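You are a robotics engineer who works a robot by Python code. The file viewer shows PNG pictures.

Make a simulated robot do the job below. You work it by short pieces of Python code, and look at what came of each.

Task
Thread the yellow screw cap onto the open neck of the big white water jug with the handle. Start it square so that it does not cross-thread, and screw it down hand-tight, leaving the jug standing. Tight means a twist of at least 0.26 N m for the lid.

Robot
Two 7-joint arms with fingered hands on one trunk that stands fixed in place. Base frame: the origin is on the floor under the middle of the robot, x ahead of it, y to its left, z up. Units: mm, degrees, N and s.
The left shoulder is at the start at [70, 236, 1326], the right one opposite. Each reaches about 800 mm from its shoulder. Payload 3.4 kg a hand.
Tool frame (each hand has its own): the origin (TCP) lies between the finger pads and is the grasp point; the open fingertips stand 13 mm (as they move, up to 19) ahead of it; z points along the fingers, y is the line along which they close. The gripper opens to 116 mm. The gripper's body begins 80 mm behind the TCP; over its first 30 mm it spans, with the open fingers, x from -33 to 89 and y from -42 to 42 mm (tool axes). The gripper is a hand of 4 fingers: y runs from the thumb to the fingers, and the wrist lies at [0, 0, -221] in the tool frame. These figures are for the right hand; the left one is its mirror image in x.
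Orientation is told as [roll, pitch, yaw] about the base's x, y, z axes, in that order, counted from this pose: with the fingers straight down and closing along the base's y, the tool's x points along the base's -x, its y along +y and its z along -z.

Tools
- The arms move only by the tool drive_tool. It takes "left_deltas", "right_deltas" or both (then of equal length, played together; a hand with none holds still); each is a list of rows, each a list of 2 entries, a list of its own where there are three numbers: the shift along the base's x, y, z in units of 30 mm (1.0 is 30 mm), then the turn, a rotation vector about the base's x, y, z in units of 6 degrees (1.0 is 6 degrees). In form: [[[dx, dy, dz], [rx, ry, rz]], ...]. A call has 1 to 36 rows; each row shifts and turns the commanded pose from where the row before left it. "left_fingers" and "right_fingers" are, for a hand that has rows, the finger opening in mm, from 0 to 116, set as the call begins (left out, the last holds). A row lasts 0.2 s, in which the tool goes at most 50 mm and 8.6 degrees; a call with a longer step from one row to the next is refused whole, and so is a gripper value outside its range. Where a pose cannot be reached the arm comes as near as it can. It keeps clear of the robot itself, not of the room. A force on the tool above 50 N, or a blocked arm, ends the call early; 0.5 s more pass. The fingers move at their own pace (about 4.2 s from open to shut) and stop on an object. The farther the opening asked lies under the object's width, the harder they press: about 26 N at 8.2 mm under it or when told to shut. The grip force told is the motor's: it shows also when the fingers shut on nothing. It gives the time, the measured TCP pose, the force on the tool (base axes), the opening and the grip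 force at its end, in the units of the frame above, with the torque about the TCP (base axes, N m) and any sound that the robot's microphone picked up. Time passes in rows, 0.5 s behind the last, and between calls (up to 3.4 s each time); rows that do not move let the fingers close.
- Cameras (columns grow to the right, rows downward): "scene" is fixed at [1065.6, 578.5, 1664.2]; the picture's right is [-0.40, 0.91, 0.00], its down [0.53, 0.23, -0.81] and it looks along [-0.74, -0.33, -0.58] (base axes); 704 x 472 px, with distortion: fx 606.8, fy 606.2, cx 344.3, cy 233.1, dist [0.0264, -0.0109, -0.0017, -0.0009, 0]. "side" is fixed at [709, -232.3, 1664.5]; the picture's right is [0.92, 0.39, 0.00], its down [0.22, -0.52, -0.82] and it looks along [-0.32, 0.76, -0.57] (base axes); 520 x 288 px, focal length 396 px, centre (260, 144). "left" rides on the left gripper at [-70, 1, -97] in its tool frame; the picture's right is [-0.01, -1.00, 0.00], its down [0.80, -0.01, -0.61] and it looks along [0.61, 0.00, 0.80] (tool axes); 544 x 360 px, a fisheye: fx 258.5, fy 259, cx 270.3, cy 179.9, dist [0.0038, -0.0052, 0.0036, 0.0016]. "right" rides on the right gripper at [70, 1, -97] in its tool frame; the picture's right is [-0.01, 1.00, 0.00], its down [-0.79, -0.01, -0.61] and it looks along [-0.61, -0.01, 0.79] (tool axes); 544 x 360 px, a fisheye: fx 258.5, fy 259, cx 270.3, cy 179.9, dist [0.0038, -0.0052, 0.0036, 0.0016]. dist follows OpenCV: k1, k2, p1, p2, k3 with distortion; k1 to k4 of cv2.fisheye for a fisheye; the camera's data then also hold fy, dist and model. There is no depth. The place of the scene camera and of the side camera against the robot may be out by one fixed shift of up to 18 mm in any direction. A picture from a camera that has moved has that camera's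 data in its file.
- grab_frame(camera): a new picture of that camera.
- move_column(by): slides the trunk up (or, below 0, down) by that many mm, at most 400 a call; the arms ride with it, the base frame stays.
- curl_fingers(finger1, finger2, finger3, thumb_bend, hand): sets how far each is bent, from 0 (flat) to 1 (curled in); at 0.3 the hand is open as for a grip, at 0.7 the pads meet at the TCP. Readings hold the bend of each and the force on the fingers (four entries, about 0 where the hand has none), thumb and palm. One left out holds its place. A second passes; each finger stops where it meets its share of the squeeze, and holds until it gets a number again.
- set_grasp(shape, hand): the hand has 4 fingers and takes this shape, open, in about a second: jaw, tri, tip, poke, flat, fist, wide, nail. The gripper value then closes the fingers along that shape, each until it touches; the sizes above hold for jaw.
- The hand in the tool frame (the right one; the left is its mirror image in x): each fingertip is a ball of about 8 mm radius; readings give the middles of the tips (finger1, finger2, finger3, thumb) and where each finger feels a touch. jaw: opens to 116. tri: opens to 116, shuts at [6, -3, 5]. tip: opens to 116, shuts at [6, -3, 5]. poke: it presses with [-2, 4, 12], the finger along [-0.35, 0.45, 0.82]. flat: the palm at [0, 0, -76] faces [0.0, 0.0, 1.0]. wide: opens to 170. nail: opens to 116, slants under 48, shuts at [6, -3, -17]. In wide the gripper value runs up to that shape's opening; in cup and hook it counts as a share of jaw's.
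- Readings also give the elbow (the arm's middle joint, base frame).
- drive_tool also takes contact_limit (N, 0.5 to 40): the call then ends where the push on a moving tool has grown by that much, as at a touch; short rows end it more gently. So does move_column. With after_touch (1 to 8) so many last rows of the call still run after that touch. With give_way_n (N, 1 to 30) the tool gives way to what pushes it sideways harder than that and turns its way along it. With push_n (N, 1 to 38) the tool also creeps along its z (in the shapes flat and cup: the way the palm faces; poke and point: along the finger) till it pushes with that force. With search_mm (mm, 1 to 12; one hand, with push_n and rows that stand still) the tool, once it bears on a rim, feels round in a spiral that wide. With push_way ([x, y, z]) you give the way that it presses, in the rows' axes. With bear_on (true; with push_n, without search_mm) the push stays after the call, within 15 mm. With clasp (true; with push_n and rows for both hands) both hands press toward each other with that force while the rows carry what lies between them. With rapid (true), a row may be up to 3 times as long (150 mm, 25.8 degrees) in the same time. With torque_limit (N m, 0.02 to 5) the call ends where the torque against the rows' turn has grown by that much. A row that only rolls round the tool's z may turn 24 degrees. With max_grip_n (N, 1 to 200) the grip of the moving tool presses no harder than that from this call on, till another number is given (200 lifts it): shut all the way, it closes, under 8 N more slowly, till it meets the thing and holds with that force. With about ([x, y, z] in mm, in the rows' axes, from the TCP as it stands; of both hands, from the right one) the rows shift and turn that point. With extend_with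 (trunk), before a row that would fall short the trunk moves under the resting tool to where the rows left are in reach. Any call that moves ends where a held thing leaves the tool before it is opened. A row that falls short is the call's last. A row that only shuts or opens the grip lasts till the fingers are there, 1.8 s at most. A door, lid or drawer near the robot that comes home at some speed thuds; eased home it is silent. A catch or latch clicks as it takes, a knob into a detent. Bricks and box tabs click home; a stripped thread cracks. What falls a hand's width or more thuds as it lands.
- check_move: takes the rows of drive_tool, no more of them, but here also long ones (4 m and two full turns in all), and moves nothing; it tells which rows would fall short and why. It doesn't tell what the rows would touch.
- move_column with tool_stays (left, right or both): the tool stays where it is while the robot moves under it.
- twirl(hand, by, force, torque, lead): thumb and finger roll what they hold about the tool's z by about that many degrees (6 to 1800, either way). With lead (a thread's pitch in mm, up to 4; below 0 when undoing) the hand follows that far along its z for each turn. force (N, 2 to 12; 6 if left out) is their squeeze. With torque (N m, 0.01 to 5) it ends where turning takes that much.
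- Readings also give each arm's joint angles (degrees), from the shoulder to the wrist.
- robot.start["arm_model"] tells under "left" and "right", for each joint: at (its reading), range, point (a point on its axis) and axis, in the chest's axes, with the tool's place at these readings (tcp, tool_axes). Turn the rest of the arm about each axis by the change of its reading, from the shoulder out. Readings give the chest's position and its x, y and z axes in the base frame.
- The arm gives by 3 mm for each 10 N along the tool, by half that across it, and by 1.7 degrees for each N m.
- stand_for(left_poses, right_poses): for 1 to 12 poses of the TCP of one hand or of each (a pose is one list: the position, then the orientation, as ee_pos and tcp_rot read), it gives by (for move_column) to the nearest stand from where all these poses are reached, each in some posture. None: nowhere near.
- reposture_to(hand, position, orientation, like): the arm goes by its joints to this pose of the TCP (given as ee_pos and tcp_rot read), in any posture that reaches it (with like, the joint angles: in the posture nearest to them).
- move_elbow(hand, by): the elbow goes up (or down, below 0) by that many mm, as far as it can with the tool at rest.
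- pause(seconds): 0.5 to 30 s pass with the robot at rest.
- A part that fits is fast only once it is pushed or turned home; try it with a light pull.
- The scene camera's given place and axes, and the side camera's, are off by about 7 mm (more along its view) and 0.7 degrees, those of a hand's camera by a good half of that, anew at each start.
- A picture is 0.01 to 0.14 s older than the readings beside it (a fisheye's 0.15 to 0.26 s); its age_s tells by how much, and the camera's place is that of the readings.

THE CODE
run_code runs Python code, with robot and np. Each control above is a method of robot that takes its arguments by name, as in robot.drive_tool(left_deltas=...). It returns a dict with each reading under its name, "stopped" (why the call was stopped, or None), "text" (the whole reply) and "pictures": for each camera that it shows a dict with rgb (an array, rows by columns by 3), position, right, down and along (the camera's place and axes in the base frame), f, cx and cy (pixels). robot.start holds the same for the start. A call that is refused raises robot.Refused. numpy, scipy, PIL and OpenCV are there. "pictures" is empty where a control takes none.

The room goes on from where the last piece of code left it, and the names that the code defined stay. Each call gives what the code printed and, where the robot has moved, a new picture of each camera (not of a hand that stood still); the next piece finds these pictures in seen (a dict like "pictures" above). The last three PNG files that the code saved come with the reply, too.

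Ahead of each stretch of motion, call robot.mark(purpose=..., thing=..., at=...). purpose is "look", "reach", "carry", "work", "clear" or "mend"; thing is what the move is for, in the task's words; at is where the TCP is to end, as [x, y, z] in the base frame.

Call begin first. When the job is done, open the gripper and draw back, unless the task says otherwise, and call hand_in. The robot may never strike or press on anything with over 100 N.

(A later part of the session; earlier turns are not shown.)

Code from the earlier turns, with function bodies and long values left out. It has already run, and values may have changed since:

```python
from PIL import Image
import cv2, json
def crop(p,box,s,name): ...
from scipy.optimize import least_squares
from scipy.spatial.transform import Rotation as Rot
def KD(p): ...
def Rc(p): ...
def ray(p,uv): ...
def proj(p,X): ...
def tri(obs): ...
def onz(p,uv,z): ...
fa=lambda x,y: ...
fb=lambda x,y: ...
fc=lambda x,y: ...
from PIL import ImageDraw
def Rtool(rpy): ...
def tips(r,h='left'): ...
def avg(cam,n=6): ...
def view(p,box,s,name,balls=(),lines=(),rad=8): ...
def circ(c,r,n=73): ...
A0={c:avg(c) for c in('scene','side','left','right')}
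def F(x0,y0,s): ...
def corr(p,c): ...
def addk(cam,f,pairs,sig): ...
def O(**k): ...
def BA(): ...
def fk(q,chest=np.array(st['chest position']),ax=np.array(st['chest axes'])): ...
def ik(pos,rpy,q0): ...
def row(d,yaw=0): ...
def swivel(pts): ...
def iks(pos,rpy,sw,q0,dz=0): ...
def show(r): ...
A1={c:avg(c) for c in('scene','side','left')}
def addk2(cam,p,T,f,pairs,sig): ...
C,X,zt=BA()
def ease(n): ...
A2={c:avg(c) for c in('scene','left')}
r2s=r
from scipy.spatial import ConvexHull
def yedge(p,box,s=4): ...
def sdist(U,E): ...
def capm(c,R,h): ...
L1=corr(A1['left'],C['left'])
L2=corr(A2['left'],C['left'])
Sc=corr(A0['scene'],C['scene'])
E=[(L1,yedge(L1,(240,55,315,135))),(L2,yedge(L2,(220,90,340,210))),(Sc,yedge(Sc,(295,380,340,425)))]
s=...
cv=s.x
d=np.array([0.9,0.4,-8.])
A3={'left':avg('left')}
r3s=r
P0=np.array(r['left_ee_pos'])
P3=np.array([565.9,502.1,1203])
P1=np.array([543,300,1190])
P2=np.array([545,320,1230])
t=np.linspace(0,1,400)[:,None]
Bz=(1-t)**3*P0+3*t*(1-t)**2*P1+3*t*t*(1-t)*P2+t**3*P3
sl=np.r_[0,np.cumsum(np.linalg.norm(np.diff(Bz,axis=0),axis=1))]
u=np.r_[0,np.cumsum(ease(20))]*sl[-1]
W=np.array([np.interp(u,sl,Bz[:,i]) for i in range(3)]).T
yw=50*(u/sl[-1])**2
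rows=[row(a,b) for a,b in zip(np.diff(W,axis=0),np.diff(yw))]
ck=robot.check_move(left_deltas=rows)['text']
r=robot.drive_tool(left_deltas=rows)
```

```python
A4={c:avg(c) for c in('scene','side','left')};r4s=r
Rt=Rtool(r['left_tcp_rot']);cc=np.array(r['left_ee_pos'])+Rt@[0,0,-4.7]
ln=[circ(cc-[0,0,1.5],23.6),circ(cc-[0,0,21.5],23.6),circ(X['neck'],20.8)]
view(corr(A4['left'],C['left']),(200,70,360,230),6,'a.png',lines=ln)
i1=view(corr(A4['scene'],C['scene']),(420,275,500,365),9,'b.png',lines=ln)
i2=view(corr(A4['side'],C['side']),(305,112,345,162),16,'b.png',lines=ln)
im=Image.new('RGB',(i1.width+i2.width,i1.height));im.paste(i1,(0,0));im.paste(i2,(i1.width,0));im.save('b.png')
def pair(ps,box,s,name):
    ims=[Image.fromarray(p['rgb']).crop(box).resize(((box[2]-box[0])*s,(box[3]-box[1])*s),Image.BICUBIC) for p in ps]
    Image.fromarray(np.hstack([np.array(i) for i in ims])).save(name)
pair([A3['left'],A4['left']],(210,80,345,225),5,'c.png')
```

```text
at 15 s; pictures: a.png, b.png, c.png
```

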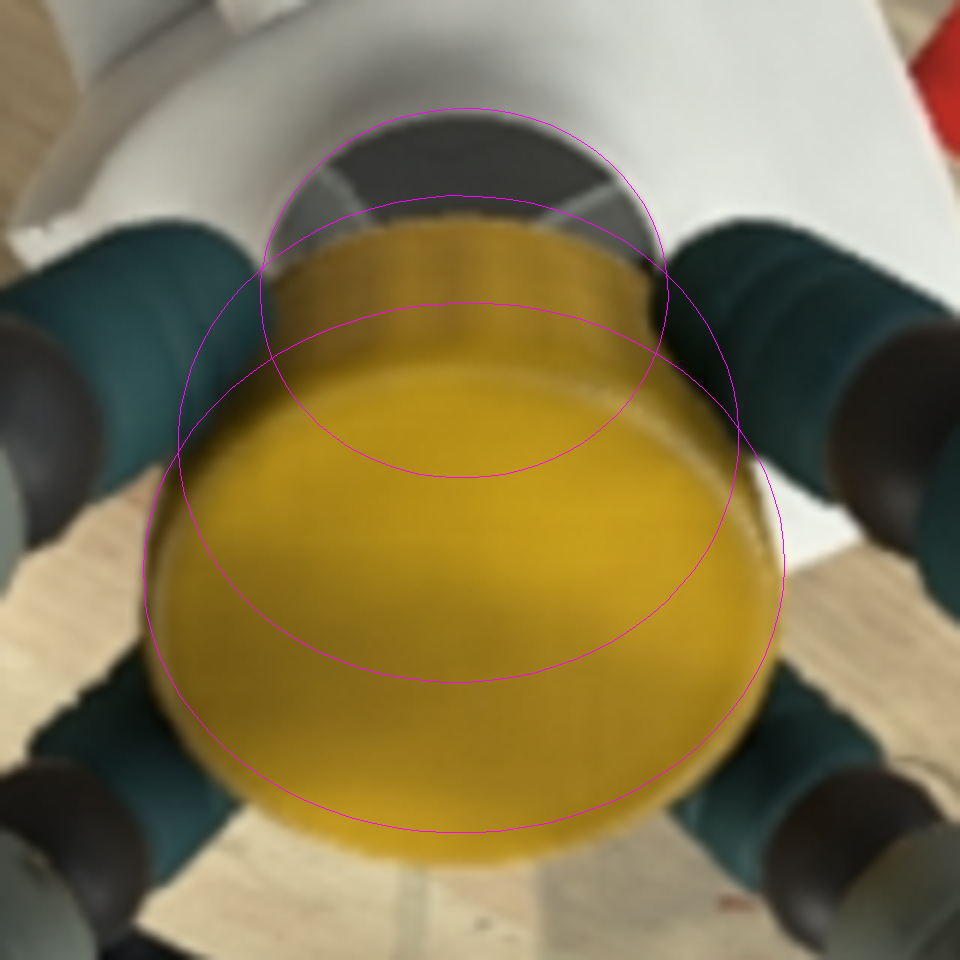

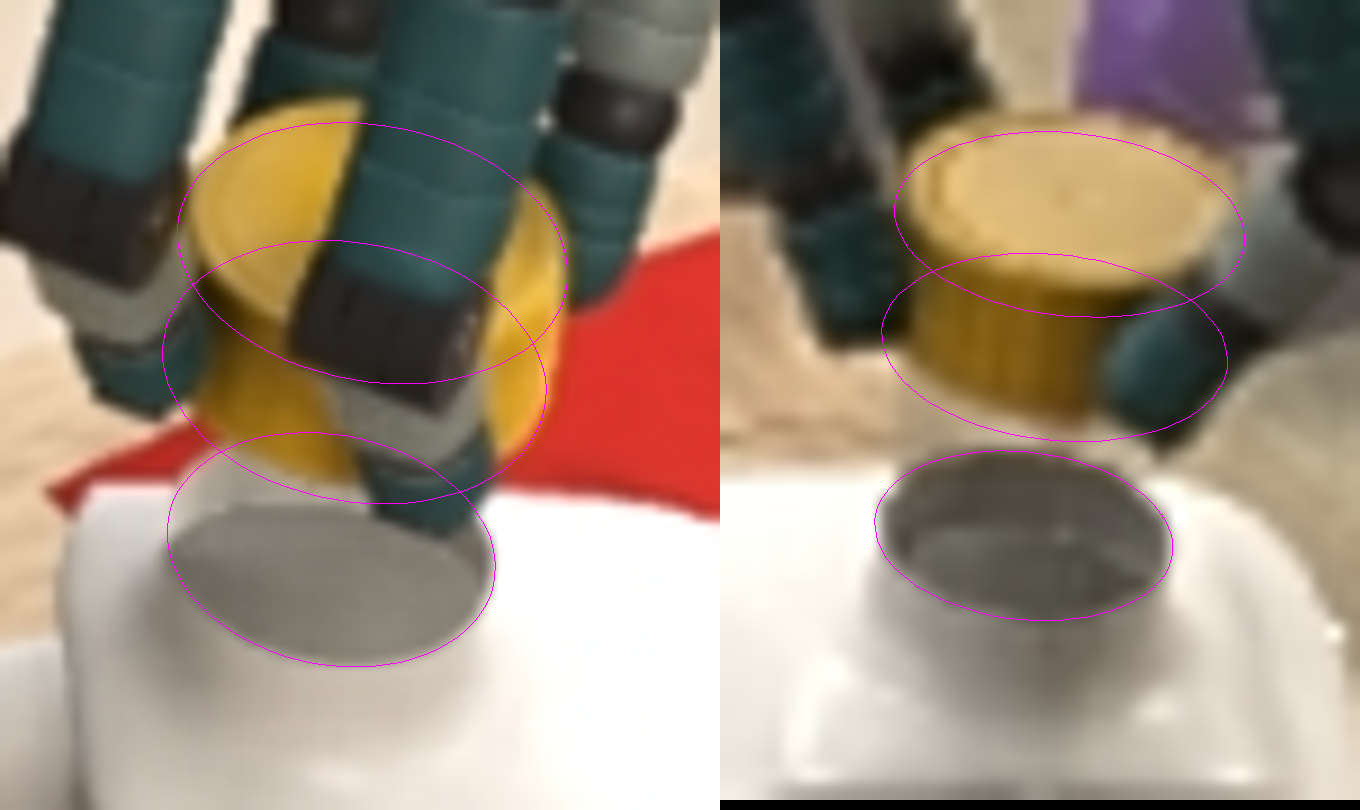

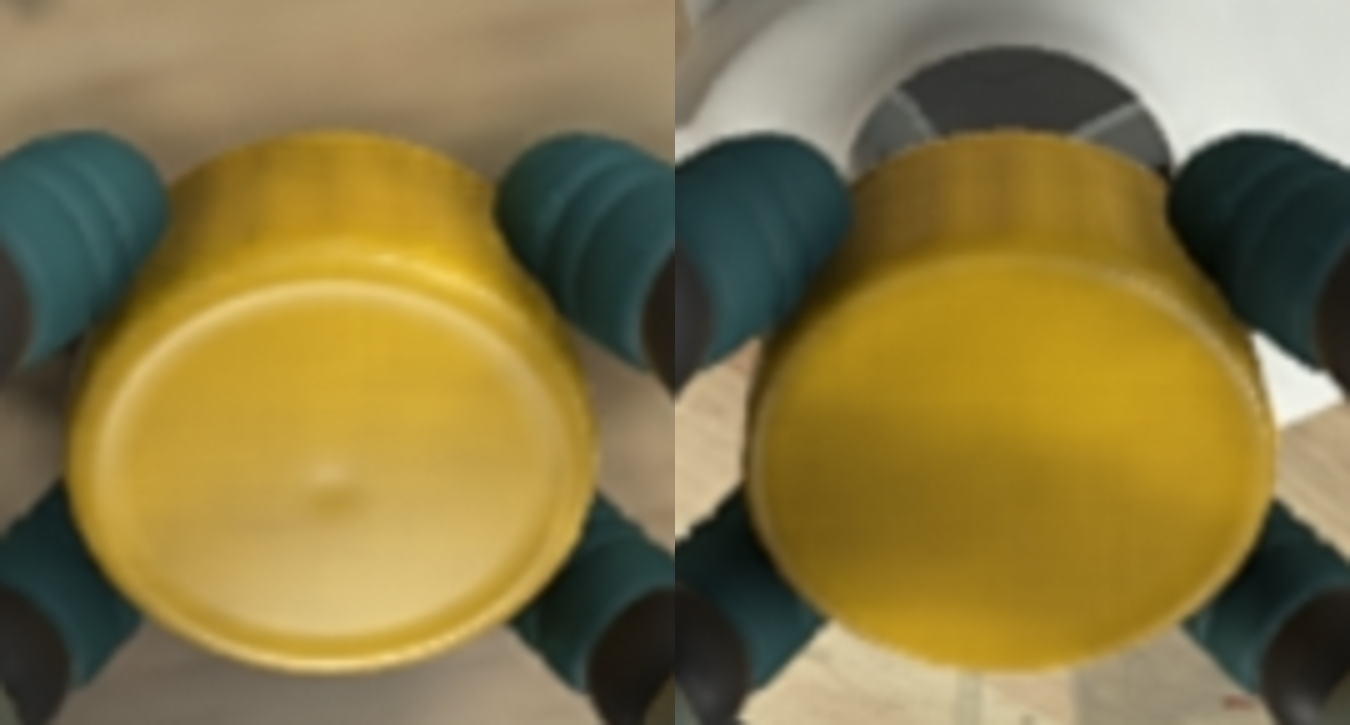

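```python
from scipy.ndimage import map_coordinates, gaussian_filter1d
def cap3(c,tilt,R,h,ch=1.5):
    pts=np.concatenate([circ([0,0,-ch*(1-np.cos(a))],R-ch+ch*np.sin(a),145) for a in np.radians([0,30,60,90])]+[circ([0,0,-h],R,145)])
    return Rot.from_rotvec(np.radians([tilt[0],tilt[1],0])).apply(pts)+c
def radial(p,c0,angs,r0,r1):
    im=p['rgb'].astype(float);Y=(im[...,0]-im[...,2])/(im[...,0]+im[...,2]+10);out=[]
    for a in np.radians(angs):
        rr=np.arange(r0,r1,0.1);x=c0[0]+rr*np.cos(a);y=c0[1]+rr*np.sin(a)
        g=gaussian_filter1d(map_coordinates(Y,[y,x],order=3),6,order=1);i=np.argmin(g)
        col=np.array([map_coordinates(im[...,k],[y,x],order=3) for k in range(3)]).T
        a0,a1=max(i-22,0),min(i+25,len(rr)-1);dv=col[a1]-col[a0];w=(col[a0:a1]-col[a0])@dv/(dv@dv);j=a0+np.argmin(abs(w-.5))
        out.append((x[j],y[j]))
    return np.array(out)
e1=radial(A1['left'],(276,96),np.arange(0,360,6),18,38)
e2=radial(A2['left'],(278,151),np.arange(0,360,4),35,60)
an=np.r_[np.arange(-22,202,4),np.arange(244,298,2)]
e3=radial(A3['left'],(276,161),an,40,66);e4=radial(A4['left'],(276,161),an,40,66)
L3=corr(A3['left'],C['left']);L4=corr(A4['left'],C['left'])
s=least_squares(lambda v:np.concatenate([sdist(proj(p,cap3(v[:3]+o,(0,0),v[3],v[4])),e) for p,e,o in((L1,e1,np.r_[v[5:7],0]),(L2,e2,0))]+[v[5:7]]),[*cv,0,0],loss='soft_l1',f_scale=.3);print(s.x,np.std(s.fun));cv=s.x[:5]
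Rcap,hcap=cv[3:5]
for nm,p,e,rr in(('A2',L2,e2,r2s),('A3',L3,e3,r3s),('A4',L4,e4,r4s)):
    s=least_squares(lambda v:sdist(proj(p,cap3(v[:3],v[3:],Rcap,hcap)),e),[*rr['left_ee_pos'],0,0],loss='soft_l1',f_scale=.3)
    Rt=Rtool(rr['left_tcp_rot']);print(nm,s.x,np.std(s.fun),'in tool',Rt.T@(s.x[:3]-rr['left_ee_pos']),Rt.T@[*s.x[3:],0],np.sqrt(np.diag(np.linalg.inv(s.jac.T@s.jac)))*.3)
    m=cap3(s.x[:3],s.x[3:],Rcap,hcap)
    im=view(p,(210,90,345,225),7,nm+'.png',lines=[m[145:290],m[-145:],circ(s.x[:3],.5)]);d=ImageDraw.Draw(im)
    for x,y in e: x,y=(x+.5-210)*7,(y+.5-90)*7;d.ellipse([x-2,y-2,x+2,y+2],fill=(0,0,255))
    im.save(nm+'.png')
```

```text
[543.76 302.85 919.08  23.16  20.3    0.73   0.11] 1.8127276210343897
A2 [544.35 303.47 920.04  -4.08   3.7 ] 1.5348634076794254 in tool [ 1.17 -0.07  2.76] [-1.5  -5.3  -0.01] [0.08 0.08 0.16 0.5  0.47]
A3 [545.2  303.21 922.04  -4.41   4.68] 0.9328598949803565 in tool [ 1.06  1.5  -8.24] [-1.26 -6.3  -0.01] [0.1  0.12 0.2  0.71 0.62]
A4 [ 567.3   501.09 1211.91   -0.67    0.01] 0.6969436884674536 in tool [-0.64  0.3  -9.12] [-0.09 -0.66 -0.  ] [0.11 0.11 0.15 0.63 0.58]
at 15 s; pictures: A2.png, A3.png, A4.png
```

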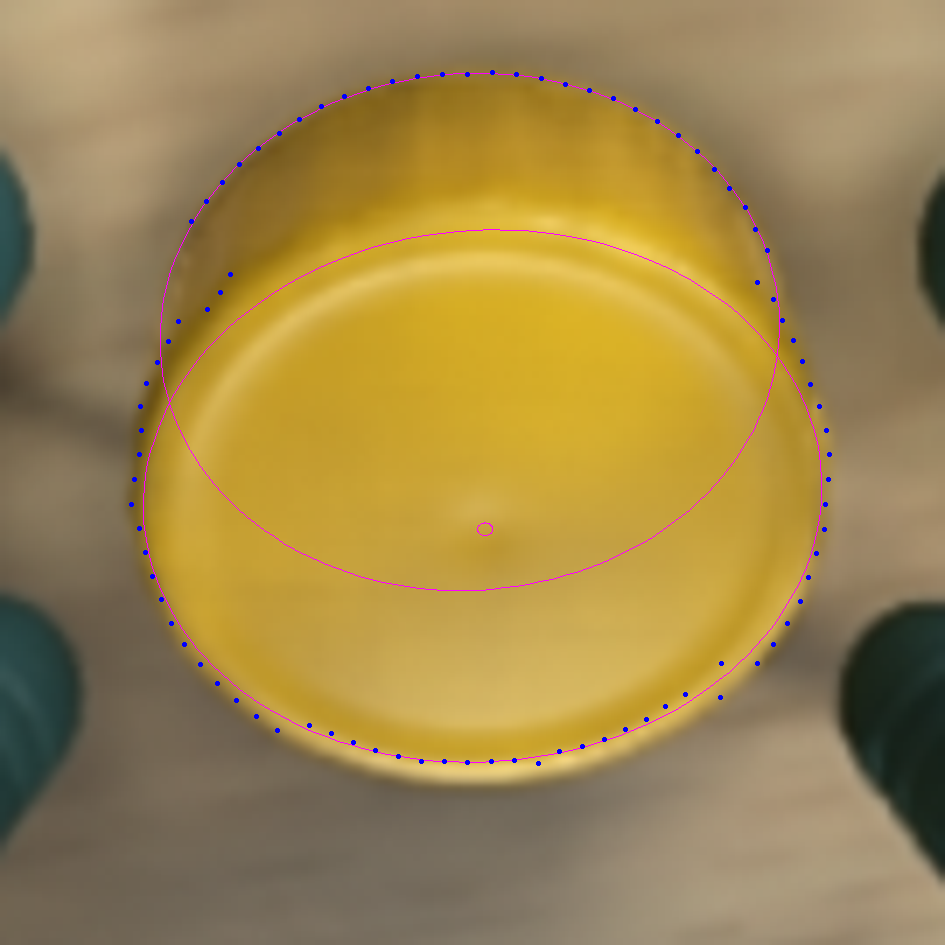

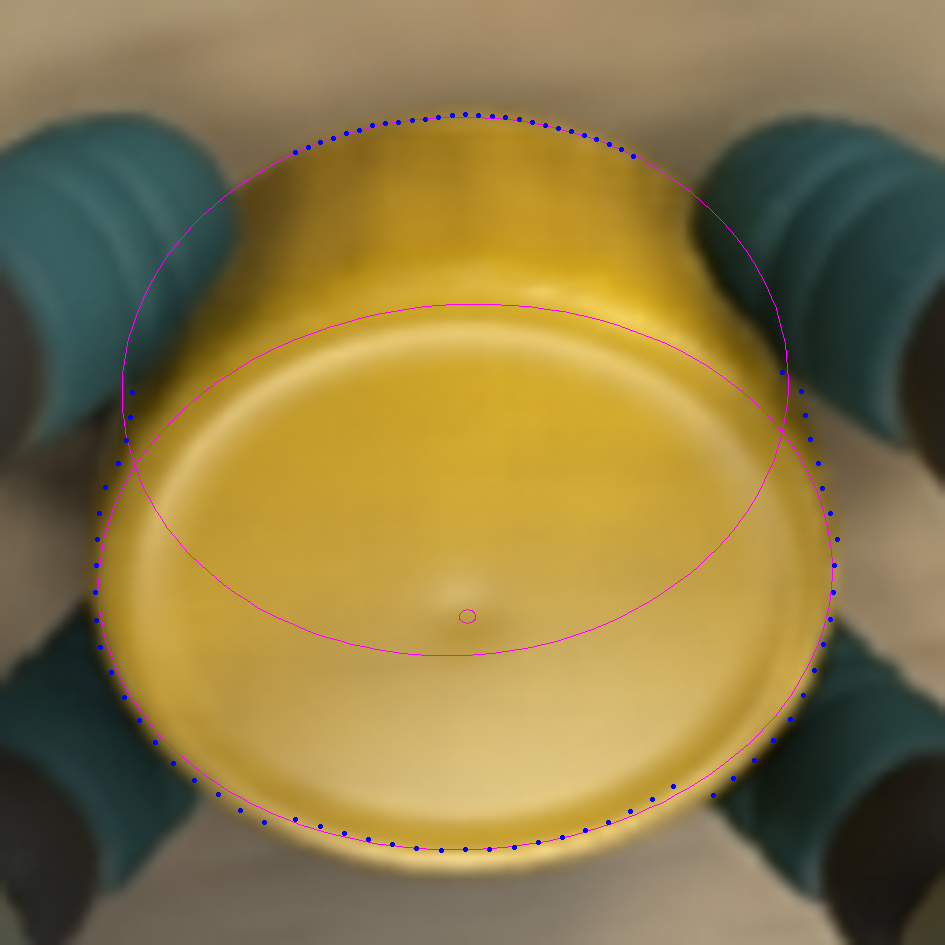

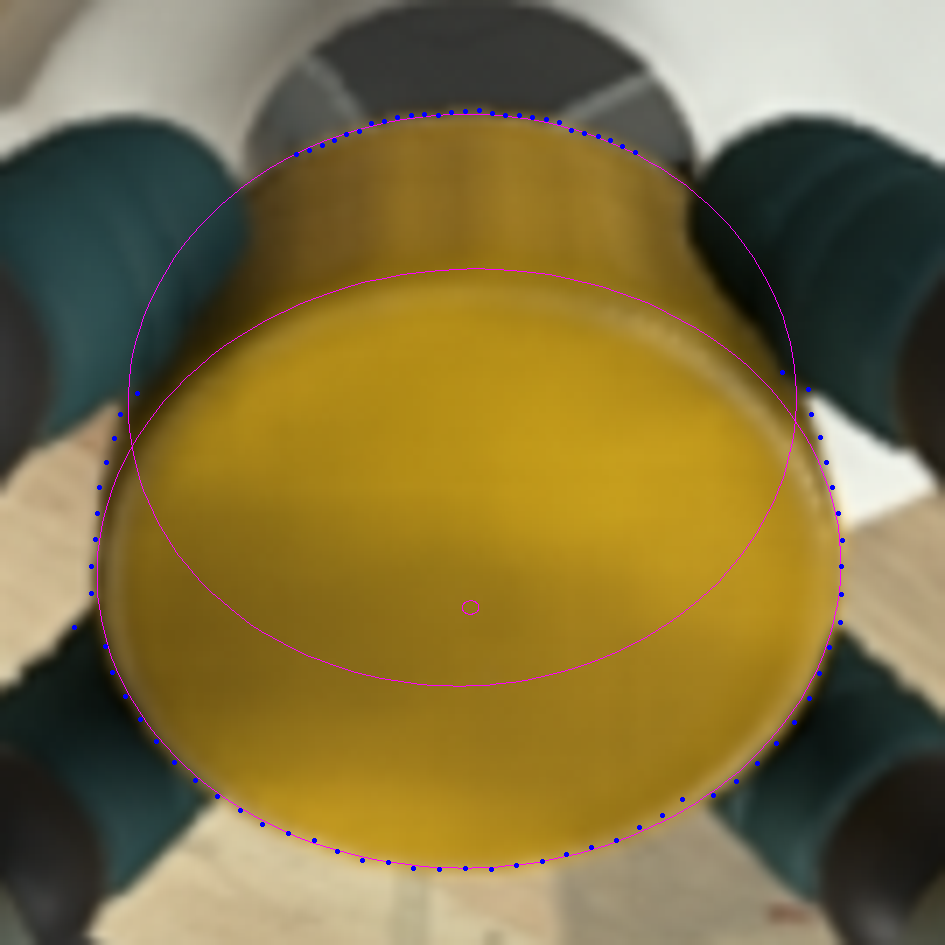

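```python
def snap(p,U,c0,angs,w=5,off=1):
    im=p['rgb'].astype(float);eq=ConvexHull(U).equations;out=[];c0=np.array(c0,float)
    for a in np.radians(angs):
        dv=np.array([np.cos(a),np.sin(a)]);den=eq[:,:2]@dv;r0=np.min(np.where(den>1e-6,-(eq[:,:2]@c0+eq[:,2])/np.maximum(den,1e-6),1e9))
        rr=r0+off+np.arange(-w,w,0.05);x,y=c0[0]+rr*dv[0],c0[1]+rr*dv[1]
        g=np.array([gaussian_filter1d(map_coordinates(im[...,k],[y,x],order=3),8,order=1) for k in range(3)])
        m=(g**2).sum(0)+2*(g[0]-g[2])**2;j=np.argmax(m);out.append((x[j],y[j]))
    return np.array(out)
m0=cap3([543.9,303.1,919],(0,0),23.6,21.5);m3=cap3([544,303.5,922],(0,0),23.6,21.5);m4=cap3([567.3,501.3,1211.5],(0,0),23.5,21)
e1=snap(L1,proj(L1,m0),(276,96),np.arange(0,360,6),3,.5)
e2=snap(L2,proj(L2,m0),(278,151),np.arange(0,360,4),3.5,1)
an=np.r_[np.arange(-14,195,3),np.arange(246,297,2)]
e3=snap(L3,proj(L3,m3),(276,161),an,3.5,.5);e4=snap(L4,proj(L4,m4),(276,161),an,3.5,0)
s=least_squares(lambda v:np.concatenate([sdist(proj(p,cap3(v[:3]+o,(0,0),v[3],v[4])),e) for p,e,o in((L1,e1,np.r_[v[5:7],0]),(L2,e2,0))]+[v[5:7]]),[*cv,0,0],loss='soft_l1',f_scale=.3);print(s.x,np.std(s.fun));cv=s.x[:5]
Rcap,hcap=cv[3:5];ims=[]
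for nm,p,e,rr in(('A2',L2,e2,r2s),('A3',L3,e3,r3s),('A4',L4,e4,r4s)):
    s=least_squares(lambda v:sdist(proj(p,cap3(v[:3],v[3:],Rcap,hcap)),e),[*rr['left_ee_pos'],0,0],loss='soft_l1',f_scale=.3)
    Rt=Rtool(rr['left_tcp_rot']);print(nm,s.x,np.std(s.fun),'in tool',Rt.T@(s.x[:3]-rr['left_ee_pos']),Rt.T@[*s.x[3:],0])
    m=cap3(s.x[:3],s.x[3:],Rcap,hcap)
    im=view(p,(210,90,345,225),5,'t.png',lines=[m[145:290],m[-145:],circ(s.x[:3],.5)]);d=ImageDraw.Draw(im)
    for x,y in e: x,y=(x+.5-210)*5,(y+.5-90)*5;d.ellipse([x-1,y-1,x+1,y+1],fill=(0,0,255))
    ims.append(np.array(im))
Image.fromarray(np.hstack(ims)).save('a.png');c4=s.x
ln=[m[145:290],m[-145:],circ(X['neck'],20.8)]
i1=view(corr(A4['scene'],C['scene']),(420,275,500,365),9,'b.png',lines=ln)
i2=view(corr(A4['side'],C['side']),(305,112,345,162),16,'b.png',lines=ln)
im=Image.new('RGB',(i1.width+i2.width,i1.height));im.paste(i1,(0,0));im.paste(i2,(i1.width,0));im.save('b.png')
# neck from three cameras
S0=corr(A0['scene'],C['scene']);D0=corr(A0['side'],C['side']);nk=circ(X['neck'],20.6)
EN=[(p,snap(p,proj(p,nk),proj(p,X['neck'])[0],a,2.2,0)) for p,a in((S0,np.arange(0,360,8)),(D0,np.arange(0,360,12)),(L4,np.arange(195,346,4)))]
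s=least_squares(lambda v:np.concatenate([sdist(proj(p,circ(v[:3],v[3],145)),e) for p,e in EN]),[*X['neck'],20.6],loss='soft_l1',f_scale=.3);print('neck',s.x,np.std(s.fun));neck=s.x
import os;os.remove('t.png')
```

```text
[544.27 303.24 919.93  23.27  22.72  -0.03  -0.2 ] 0.48681442856425344
A2 [544.47 303.78 920.05  -2.27   0.69] 0.42375200219447373 in tool [ 1.44 -0.27  2.75] [-1.56 -1.79 -0.  ]
A3 [545.28 304.   921.59  -3.12   0.59] 0.8149931977729402 in tool [ 1.55  0.88 -7.79] [-2.33 -2.15  0.  ]
A4 [ 567.59  502.66 1210.71   -1.26    0.72] 0.3373608955788183 in tool [ 0.95  0.37 -7.91] [ 0.54 -1.35  0.  ]
neck [ 566.15  502.33 1154.37   20.62] 0.3416654830015208
at 15 s; pictures: b.png
```

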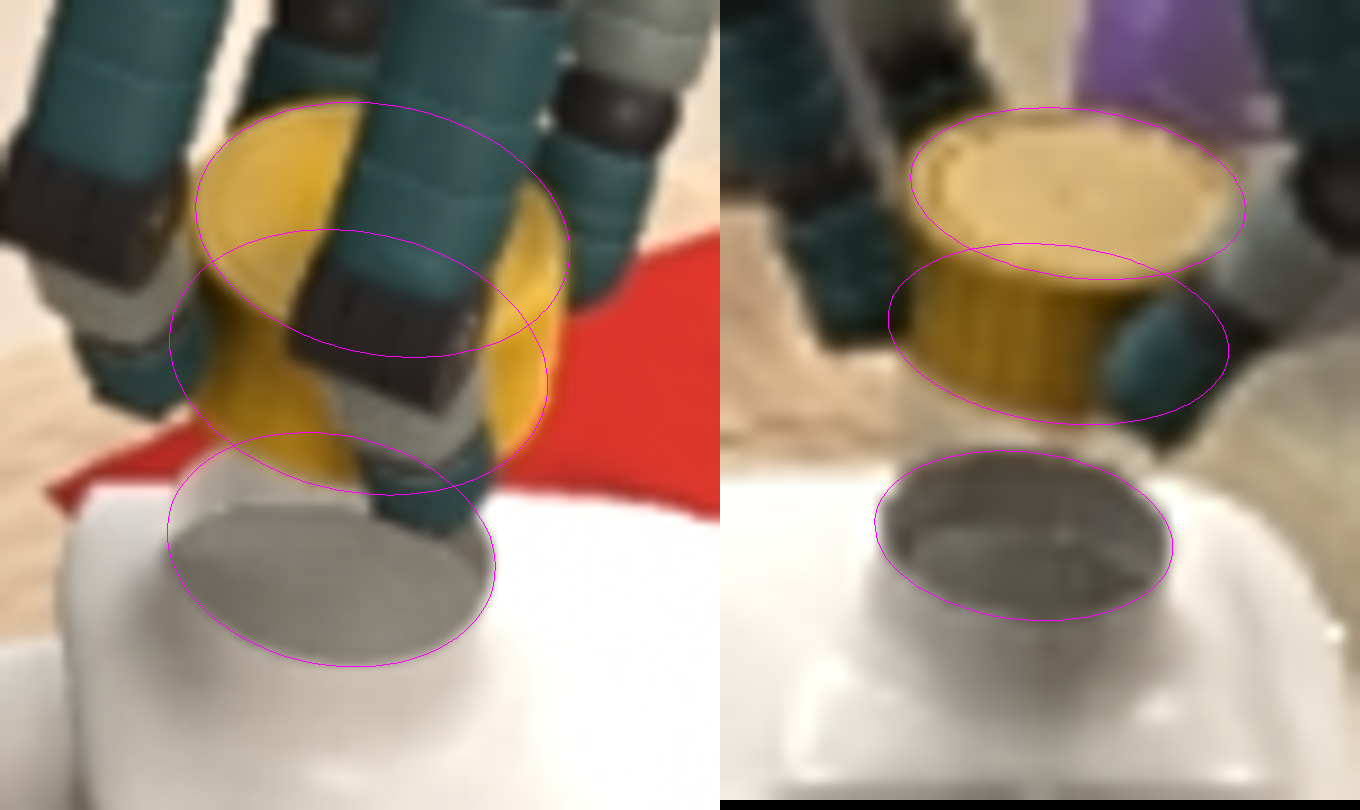

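```python
robot.mark(purpose='carry',thing='yellow screw cap',at=[566,502.1,1160])
rows=[row([-1/6,0.2/6,-5])]*6+[row([0,0,-3])]+[row([0,0,-2])]*10
r=robot.drive_tool(left_deltas=rows,contact_limit=3);show(r);print(r['text'][:300])
```

```text
stopped stopped in row 11 (left hand): the force on the tool changed by as much as was asked; the commanded pose now lies on the row's line, as far along as the tool got t 17.2
  ee_pos [566.7, 502.1, 1164.8]
  tcp_rot [0.0, 0.2, -97.9]
  contact_force [2.0, -1.2, -1.2]
  wrist_torque [-0.03, -0.03, 0.07]
  opening 29.7
  finger_force 18.3
  finger forces [17.3, 19.9, 18.6, 0.0, 18.8, 0.0]
  fingertips [[-19.0, 22.1, 4.2], [20.0, 21.6, 4.2], [19.1, -21.8, 4.0], [-19.4, -21.7, 4.0]]
  joint angles [100.4, 49.4, -97.9, 41.0, -85.9, 94.9, 163.4]
t: 17.2
left_ee_pos: [566.7, 502.1, 1164.8]
left_tcp_rot: [0.0, 0.2, -97.9]
left_contact_force: [2.0, -1.2, -1.2]
left_wrist_torque: [-0.03, -0.03, 0.07]
left_opening: 29.7
left_finger_force: 18.3
left_shape: jaw
left_bend: [0.61, 0.6, 0.61, 0.6]
left_finger forces: [17.3, 19.9, 18.6, 0.0, 18.8, 0.0
at 17 s; pictures: scene, left, side
```

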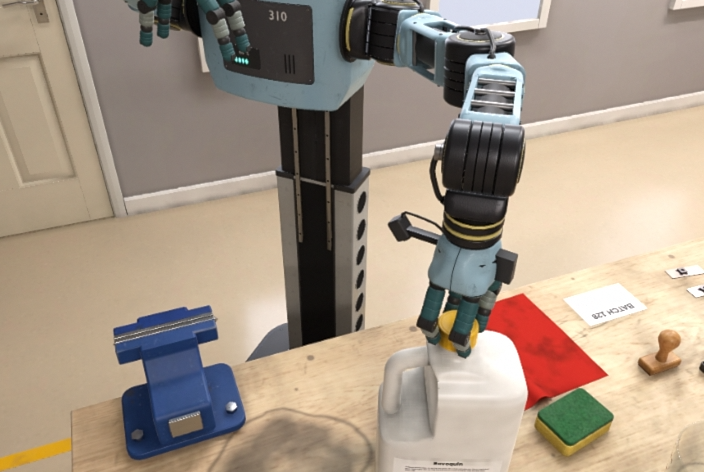

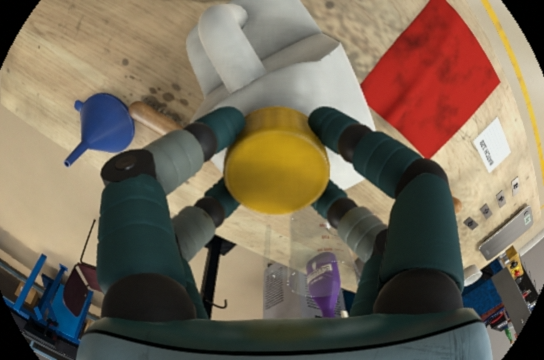

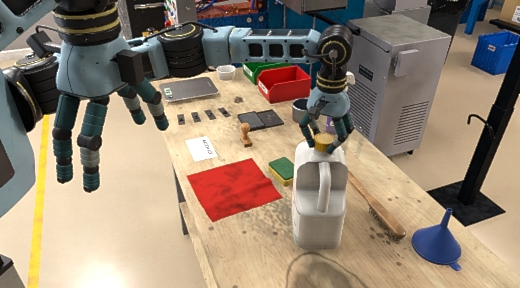

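```python
A5={c:avg(c) for c in('scene','side','left')};r5s=r
g=robot.grab_frame(camera='scene');print({k:v for k,v in g.items() if k.startswith('left') or k=='t'})
def shift(a,b,box,m=14):
    ga=cv2.cvtColor(a['rgb'],cv2.COLOR_RGB2GRAY).astype(np.float32);gb=cv2.cvtColor(b['rgb'],cv2.COLOR_RGB2GRAY).astype(np.float32)
    gb=cv2.copyMakeBorder(gb,m,m,m,m,cv2.BORDER_REPLICATE);up=lambda x:cv2.resize(x,None,fx=8,fy=8,interpolation=cv2.INTER_CUBIC)
    res=cv2.matchTemplate(up(gb[box[1]:box[3]+2*m,box[0]:box[2]+2*m]),up(ga[box[1]:box[3],box[0]:box[2]]),cv2.TM_CCOEFF_NORMED)
    _,v,_,l=cv2.minMaxLoc(res);return (l[0]/8-m,l[1]/8-m,round(v,2))
def jug(A):
    print('label',shift(A0['scene'],A['scene'],(425,455,472,471)),'handle',shift(A0['scene'],A['scene'],(382,385,410,420)),'side',shift(A0['side'],A['side'],(300,195,342,222)),'foot',shift(A0['side'],A['side'],(292,228,345,250)))
jug(A5)
pair([A0['scene'],A5['scene']],(405,290,515,400),6,'a.png');pair([A0['side'],A5['side']],(295,120,355,180),11,'b.png');pair([A4['left'],A5['left']],(210,60,345,225),5,'c.png')
```

```text
{}
label (0.0, -0.125, 0.98) handle (0.0, -0.5, 0.93) side (0.0, -0.125, 0.97) foot (-0.125, -0.125, 0.99)
at 17 s; pictures: a.png, b.png, c.png
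```

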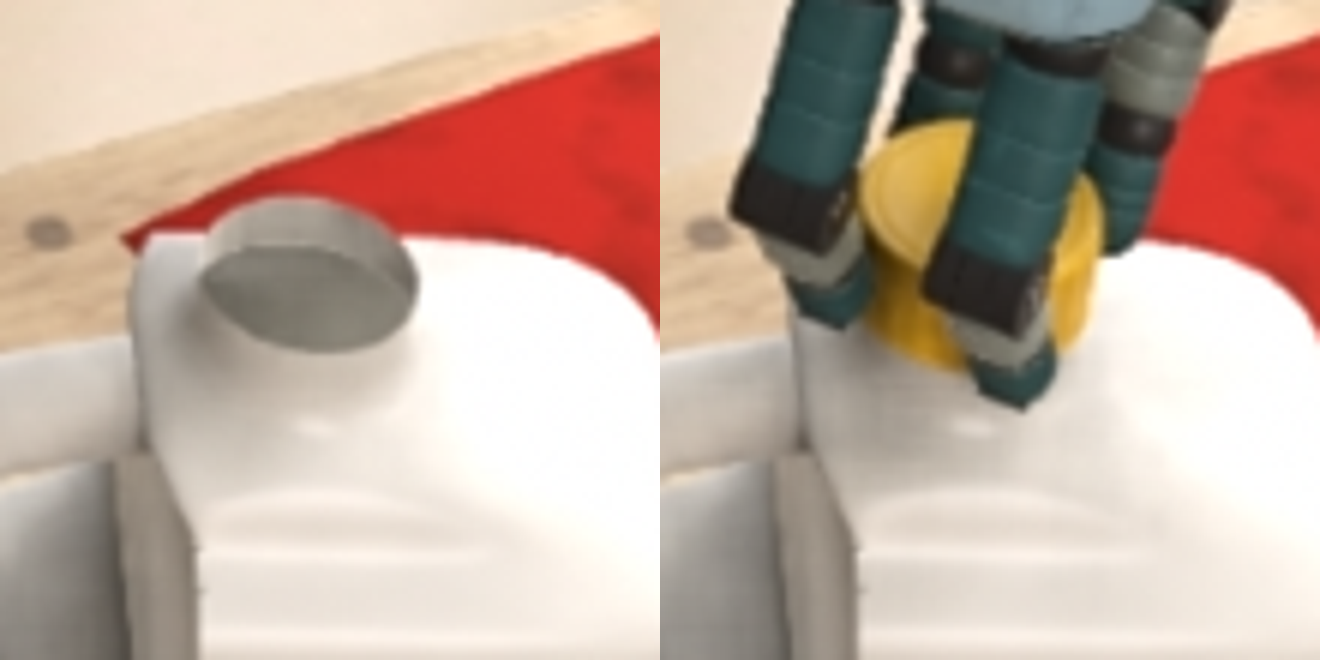

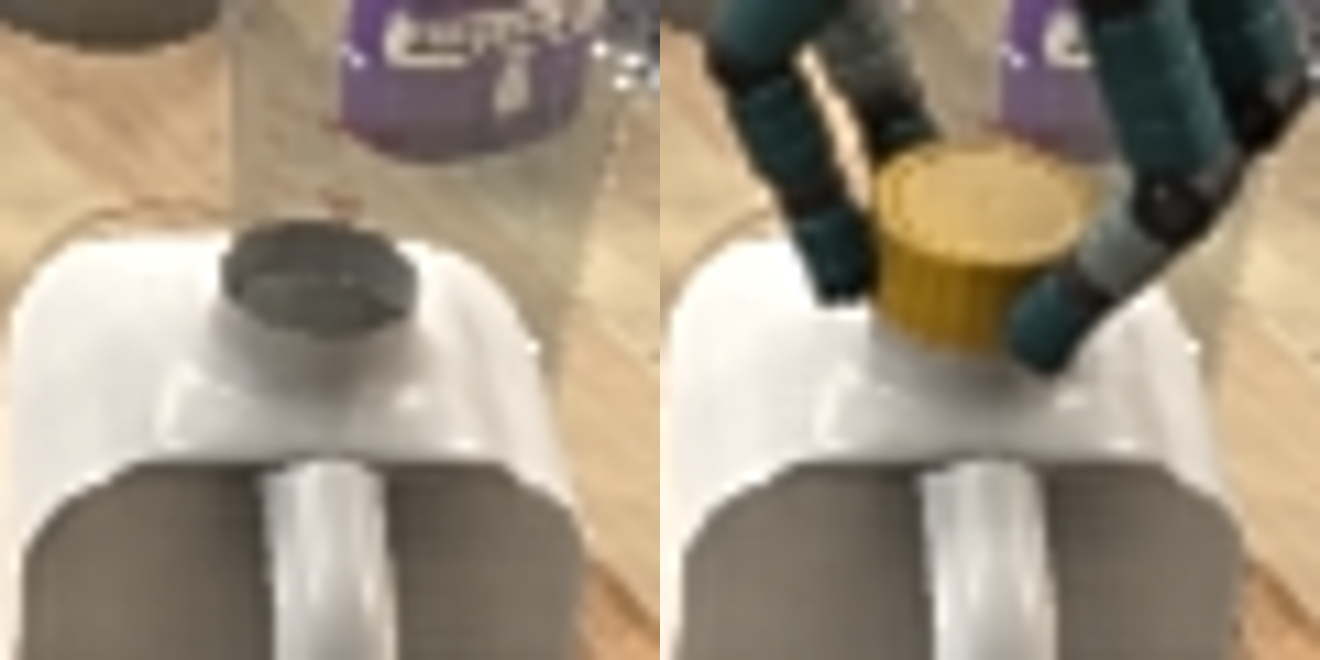

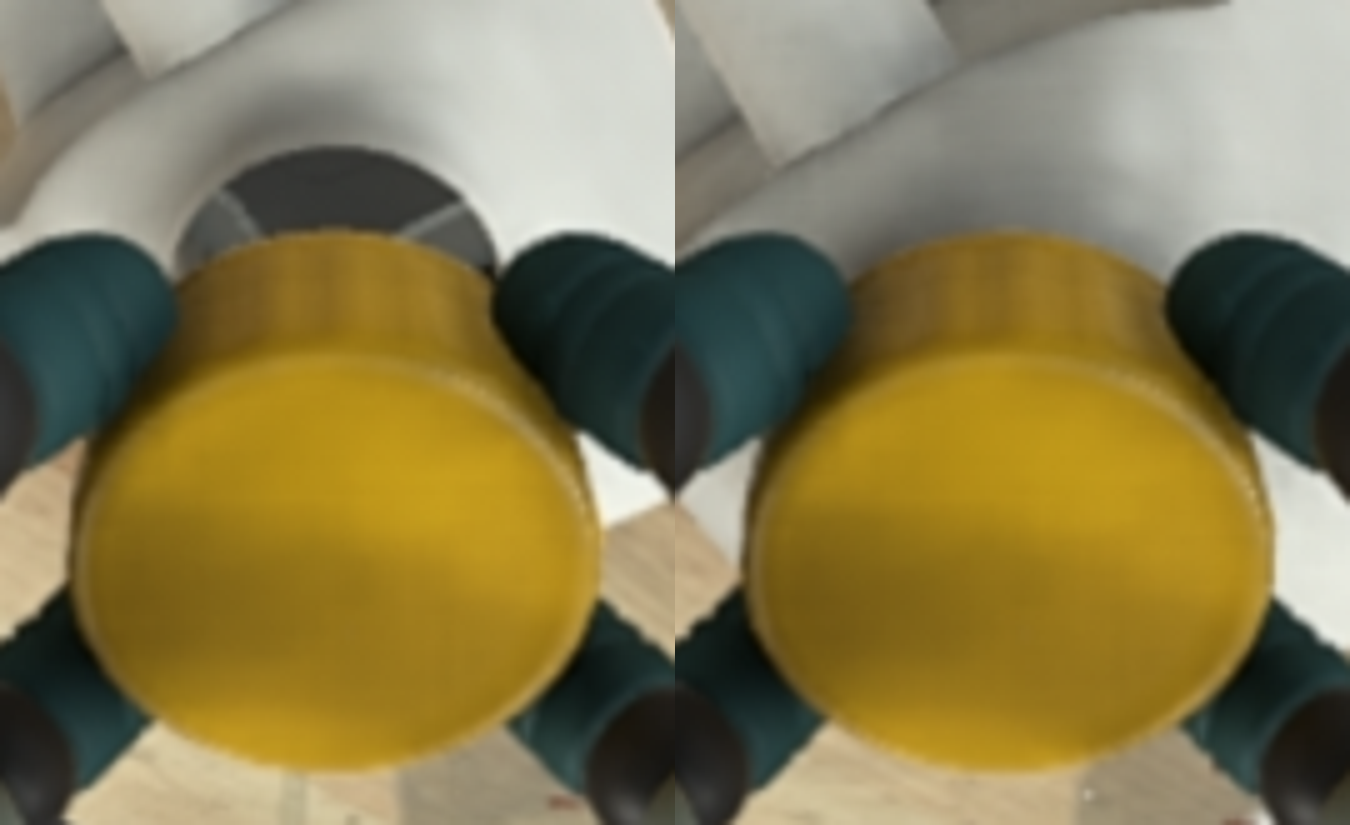

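```python
def show(r):
    print('stopped',r['stopped'],'t',r['t'])
    for l in r['text'].split('\n'):
        if not l.startswith(('right_','trunk','chest a','left_shape','left_bend','left_elbow','t:')): print(' ',l)
robot.mark(purpose='work',thing='yellow screw cap',at=[566.9,502,1160])
r=robot.drive_tool(left_deltas=[row([0.3,-0.2,0])]+[row([0,0,0])]*4,push_n=5);show(r)
```

```text
stopped None t 18.9
  left_ee_pos: [566.5, 502.0, 1164.5]
  left_tcp_rot: [0.1, 0.2, -97.8]
  left_contact_force: [2.6, 0.8, 4.9]
  left_mean force: [3.17, 0.56, 5.55]
  left_wrist_torque: [-0.01, -0.03, 0.05]
  left_opening: 30.2
  left_finger_force: 18.5
  left_finger forces: [18.0, 21.1, 20.0, 0.0, 18.6, 0.0]
  left_fingertips: [[-19.0, 22.1, 4.2], [18.5, 23.7, 3.8], [19.1, -21.8, 4.0], [-19.4, -21.7, 4.0]]
  left_touch: [[-15.1, 19.1, 3.3], [15.2, 19.0, 4.0], [14.8, -18.1, 3.4], [-15.0, -17.6, 3.6]]
  left_joint angles: [100.2, 49.3, -97.8, 40.8, -85.9, 94.8, 163.4]
  left joints allow a turn about the tool's z of: [330.0, -10.0]
  chest position: [4.6, 1.5, 1327.9]
at 19 s; pictures: scene, side
```

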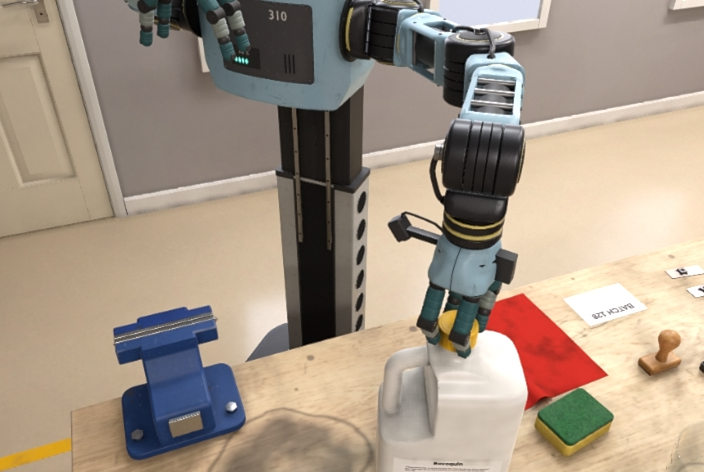

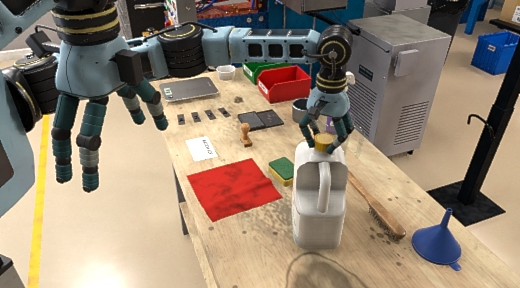

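```python
robot.mark(purpose='work',thing='yellow screw cap',at=[567,502,1163])
rows=[row([0.25,0,0],-4),row([0.25,0,0],-8)]+[row([0,0,0],-12)]*9
r=robot.drive_tool(left_deltas=rows,push_n=5,torque_limit=0.2);show(r)
A6={c:avg(c,3) for c in('scene','side','left')};jug(A6)
```

```text
stopped None t 21.7
  left_ee_pos: [566.0, 501.9, 1163.1]
  left_tcp_rot: [0.1, 0.1, 142.2]
  left_contact_force: [3.0, 1.5, 5.3]
  left_wrist_torque: [0.0, 0.0, 0.06]
  left_opening: 30.2
  left_finger_force: 18.0
  left_finger forces: [16.6, 19.9, 21.8, 0.0, 20.7, 0.0]
  left_fingertips: [[-19.0, 20.5, 4.3], [18.5, 22.1, 3.7], [19.1, -21.8, 4.0], [-19.4, -21.7, 4.0]]
  left_touch: [[-14.7, 17.9, 4.0], [15.0, 18.8, 4.2], [15.7, -19.6, 4.4], [-15.2, -17.9, 3.2]]
  left_joint angles: [98.7, 49.2, -94.5, 40.2, -87.9, 95.5, 43.1]
  left joints allow a turn about the tool's z of: [210.0, -130.0]
  chest position: [4.4, 1.9, 1327.9]
label (0.0, -0.125, 0.98) handle (-0.125, -0.375, 0.93) side (0.0, -0.125, 0.96) foot (-0.125, 0.0, 0.99)
at 22 s; pictures: scene, left, side
```

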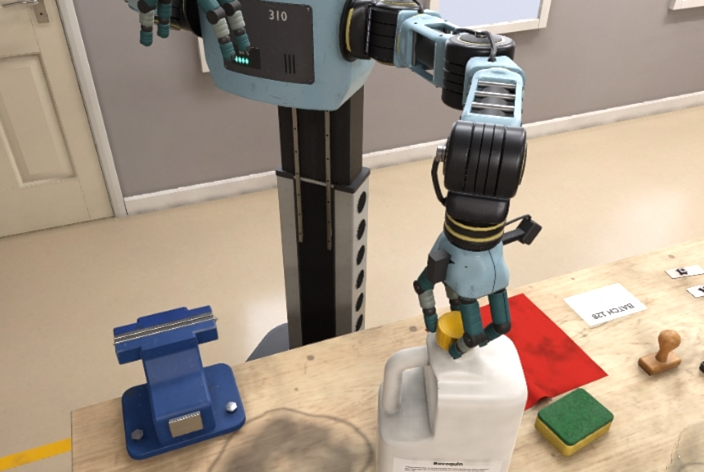

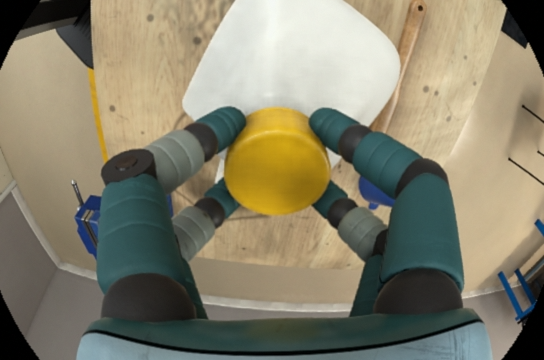

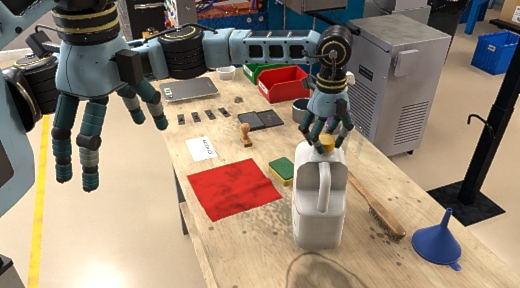

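```python
robot.mark(purpose='work',thing='yellow screw cap',at=[566.5,502,1161])
rows=[row([0.2,0.1,0],-5),row([0.2,0.1,0],-10)]+[row([0,0,0],-10)]*18+[row([0,0,0],-7),row([0,0,0],-3)]
r=robot.drive_tool(left_deltas=rows,push_n=5,torque_limit=0.15);show(r)
A7={c:avg(c,3) for c in('scene','side','left')};jug(A7)
```

```text
stopped stopped in row 17 (left hand): the torque grew by the amount asked; the commanded pose is now the measured one t 25.5
  left_ee_pos: [566.2, 502.4, 1162.1]
  left_tcp_rot: [-0.2, 0.1, 3.0]
  left_contact_force: [-1.4, -0.7, 2.8]
  left_wrist_torque: [0.03, -0.03, -0.21]
  left_opening: 30.3
  left_finger_force: 18.0
  left_finger forces: [21.9, 19.0, 21.7, 0.0, 16.6, 0.0]
  left_fingertips: [[-19.0, 20.5, 4.3], [18.5, 22.1, 3.7], [19.1, -21.8, 4.0], [-17.8, -20.8, 4.9]]
  left_touch: [[-14.9, 18.0, 3.7], [14.1, 18.9, 3.4], [15.7, -18.0, 3.6], [-13.6, -18.0, 3.9]]
  left_joint angles: [97.2, 48.5, -91.3, 38.8, -90.1, 96.4, -96.8]
  left joints allow a turn about the tool's z of: [70.0, -260.0]
  chest position: [4.4, 1.9, 1327.8]
  stopped in row 17 (left hand): the torque grew by the amount asked; the commanded pose is now the measured one
label (-3.0, -0.5, 0.77) handle (0.375, -4.125, 0.83) side (-2.25, -0.625, 0.94) foot (-2.0, -0.75, 0.95)
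at 25 s; pictures: scene, left, side
```

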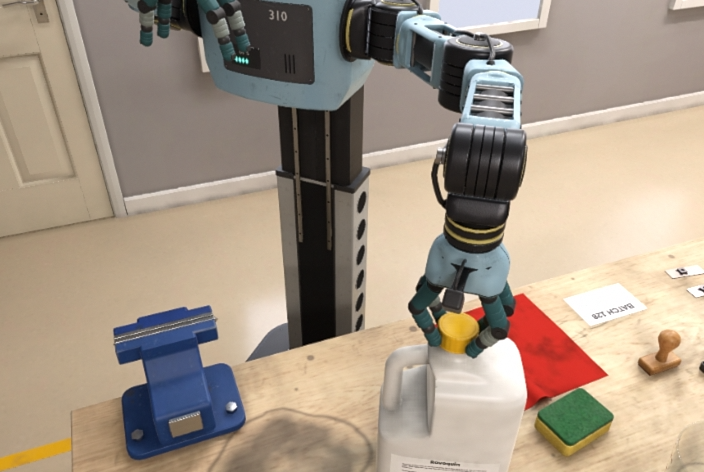

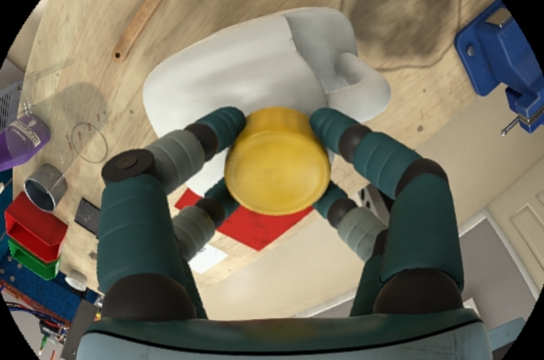

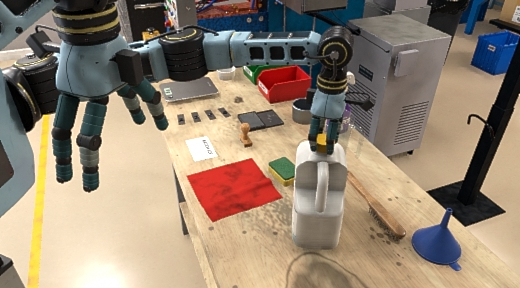

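```python
r7s=r;A7={c:avg(c) for c in('scene','side','left')}
L7=corr(A7['left'],C['left']);c7=np.array(r['left_ee_pos'])+[0,0,8]
e7=snap(L7,proj(L7,cap3(c7+Rtool(r['left_tcp_rot'])@[.9,.3,0],(0,0),Rcap,hcap)),(276,161),an,3,0)
s=least_squares(lambda v:sdist(proj(L7,cap3(v[:3],v[3:],Rcap,hcap)),e7),[*c7,0,0],loss='soft_l1',f_scale=.3);print(s.x,np.std(s.fun))
m=cap3([*neck[:2],c7[2]],(0,0),Rcap,hcap)
view(corr(A7['scene'],C['scene']),(420,295,500,375),11,'a.png',lines=[m[145:290],m[-145:]])
pair([A0['scene'],A7['scene']],(370,290,540,472),4,'b.png');pair([A0['side'],A7['side']],(280,120,365,260),7,'c.png')
```

```text
[ 565.79  502.78 1168.41   -0.81    1.57] 1.2667054041746058
at 25 s; pictures: a.png, b.png, c.png
```

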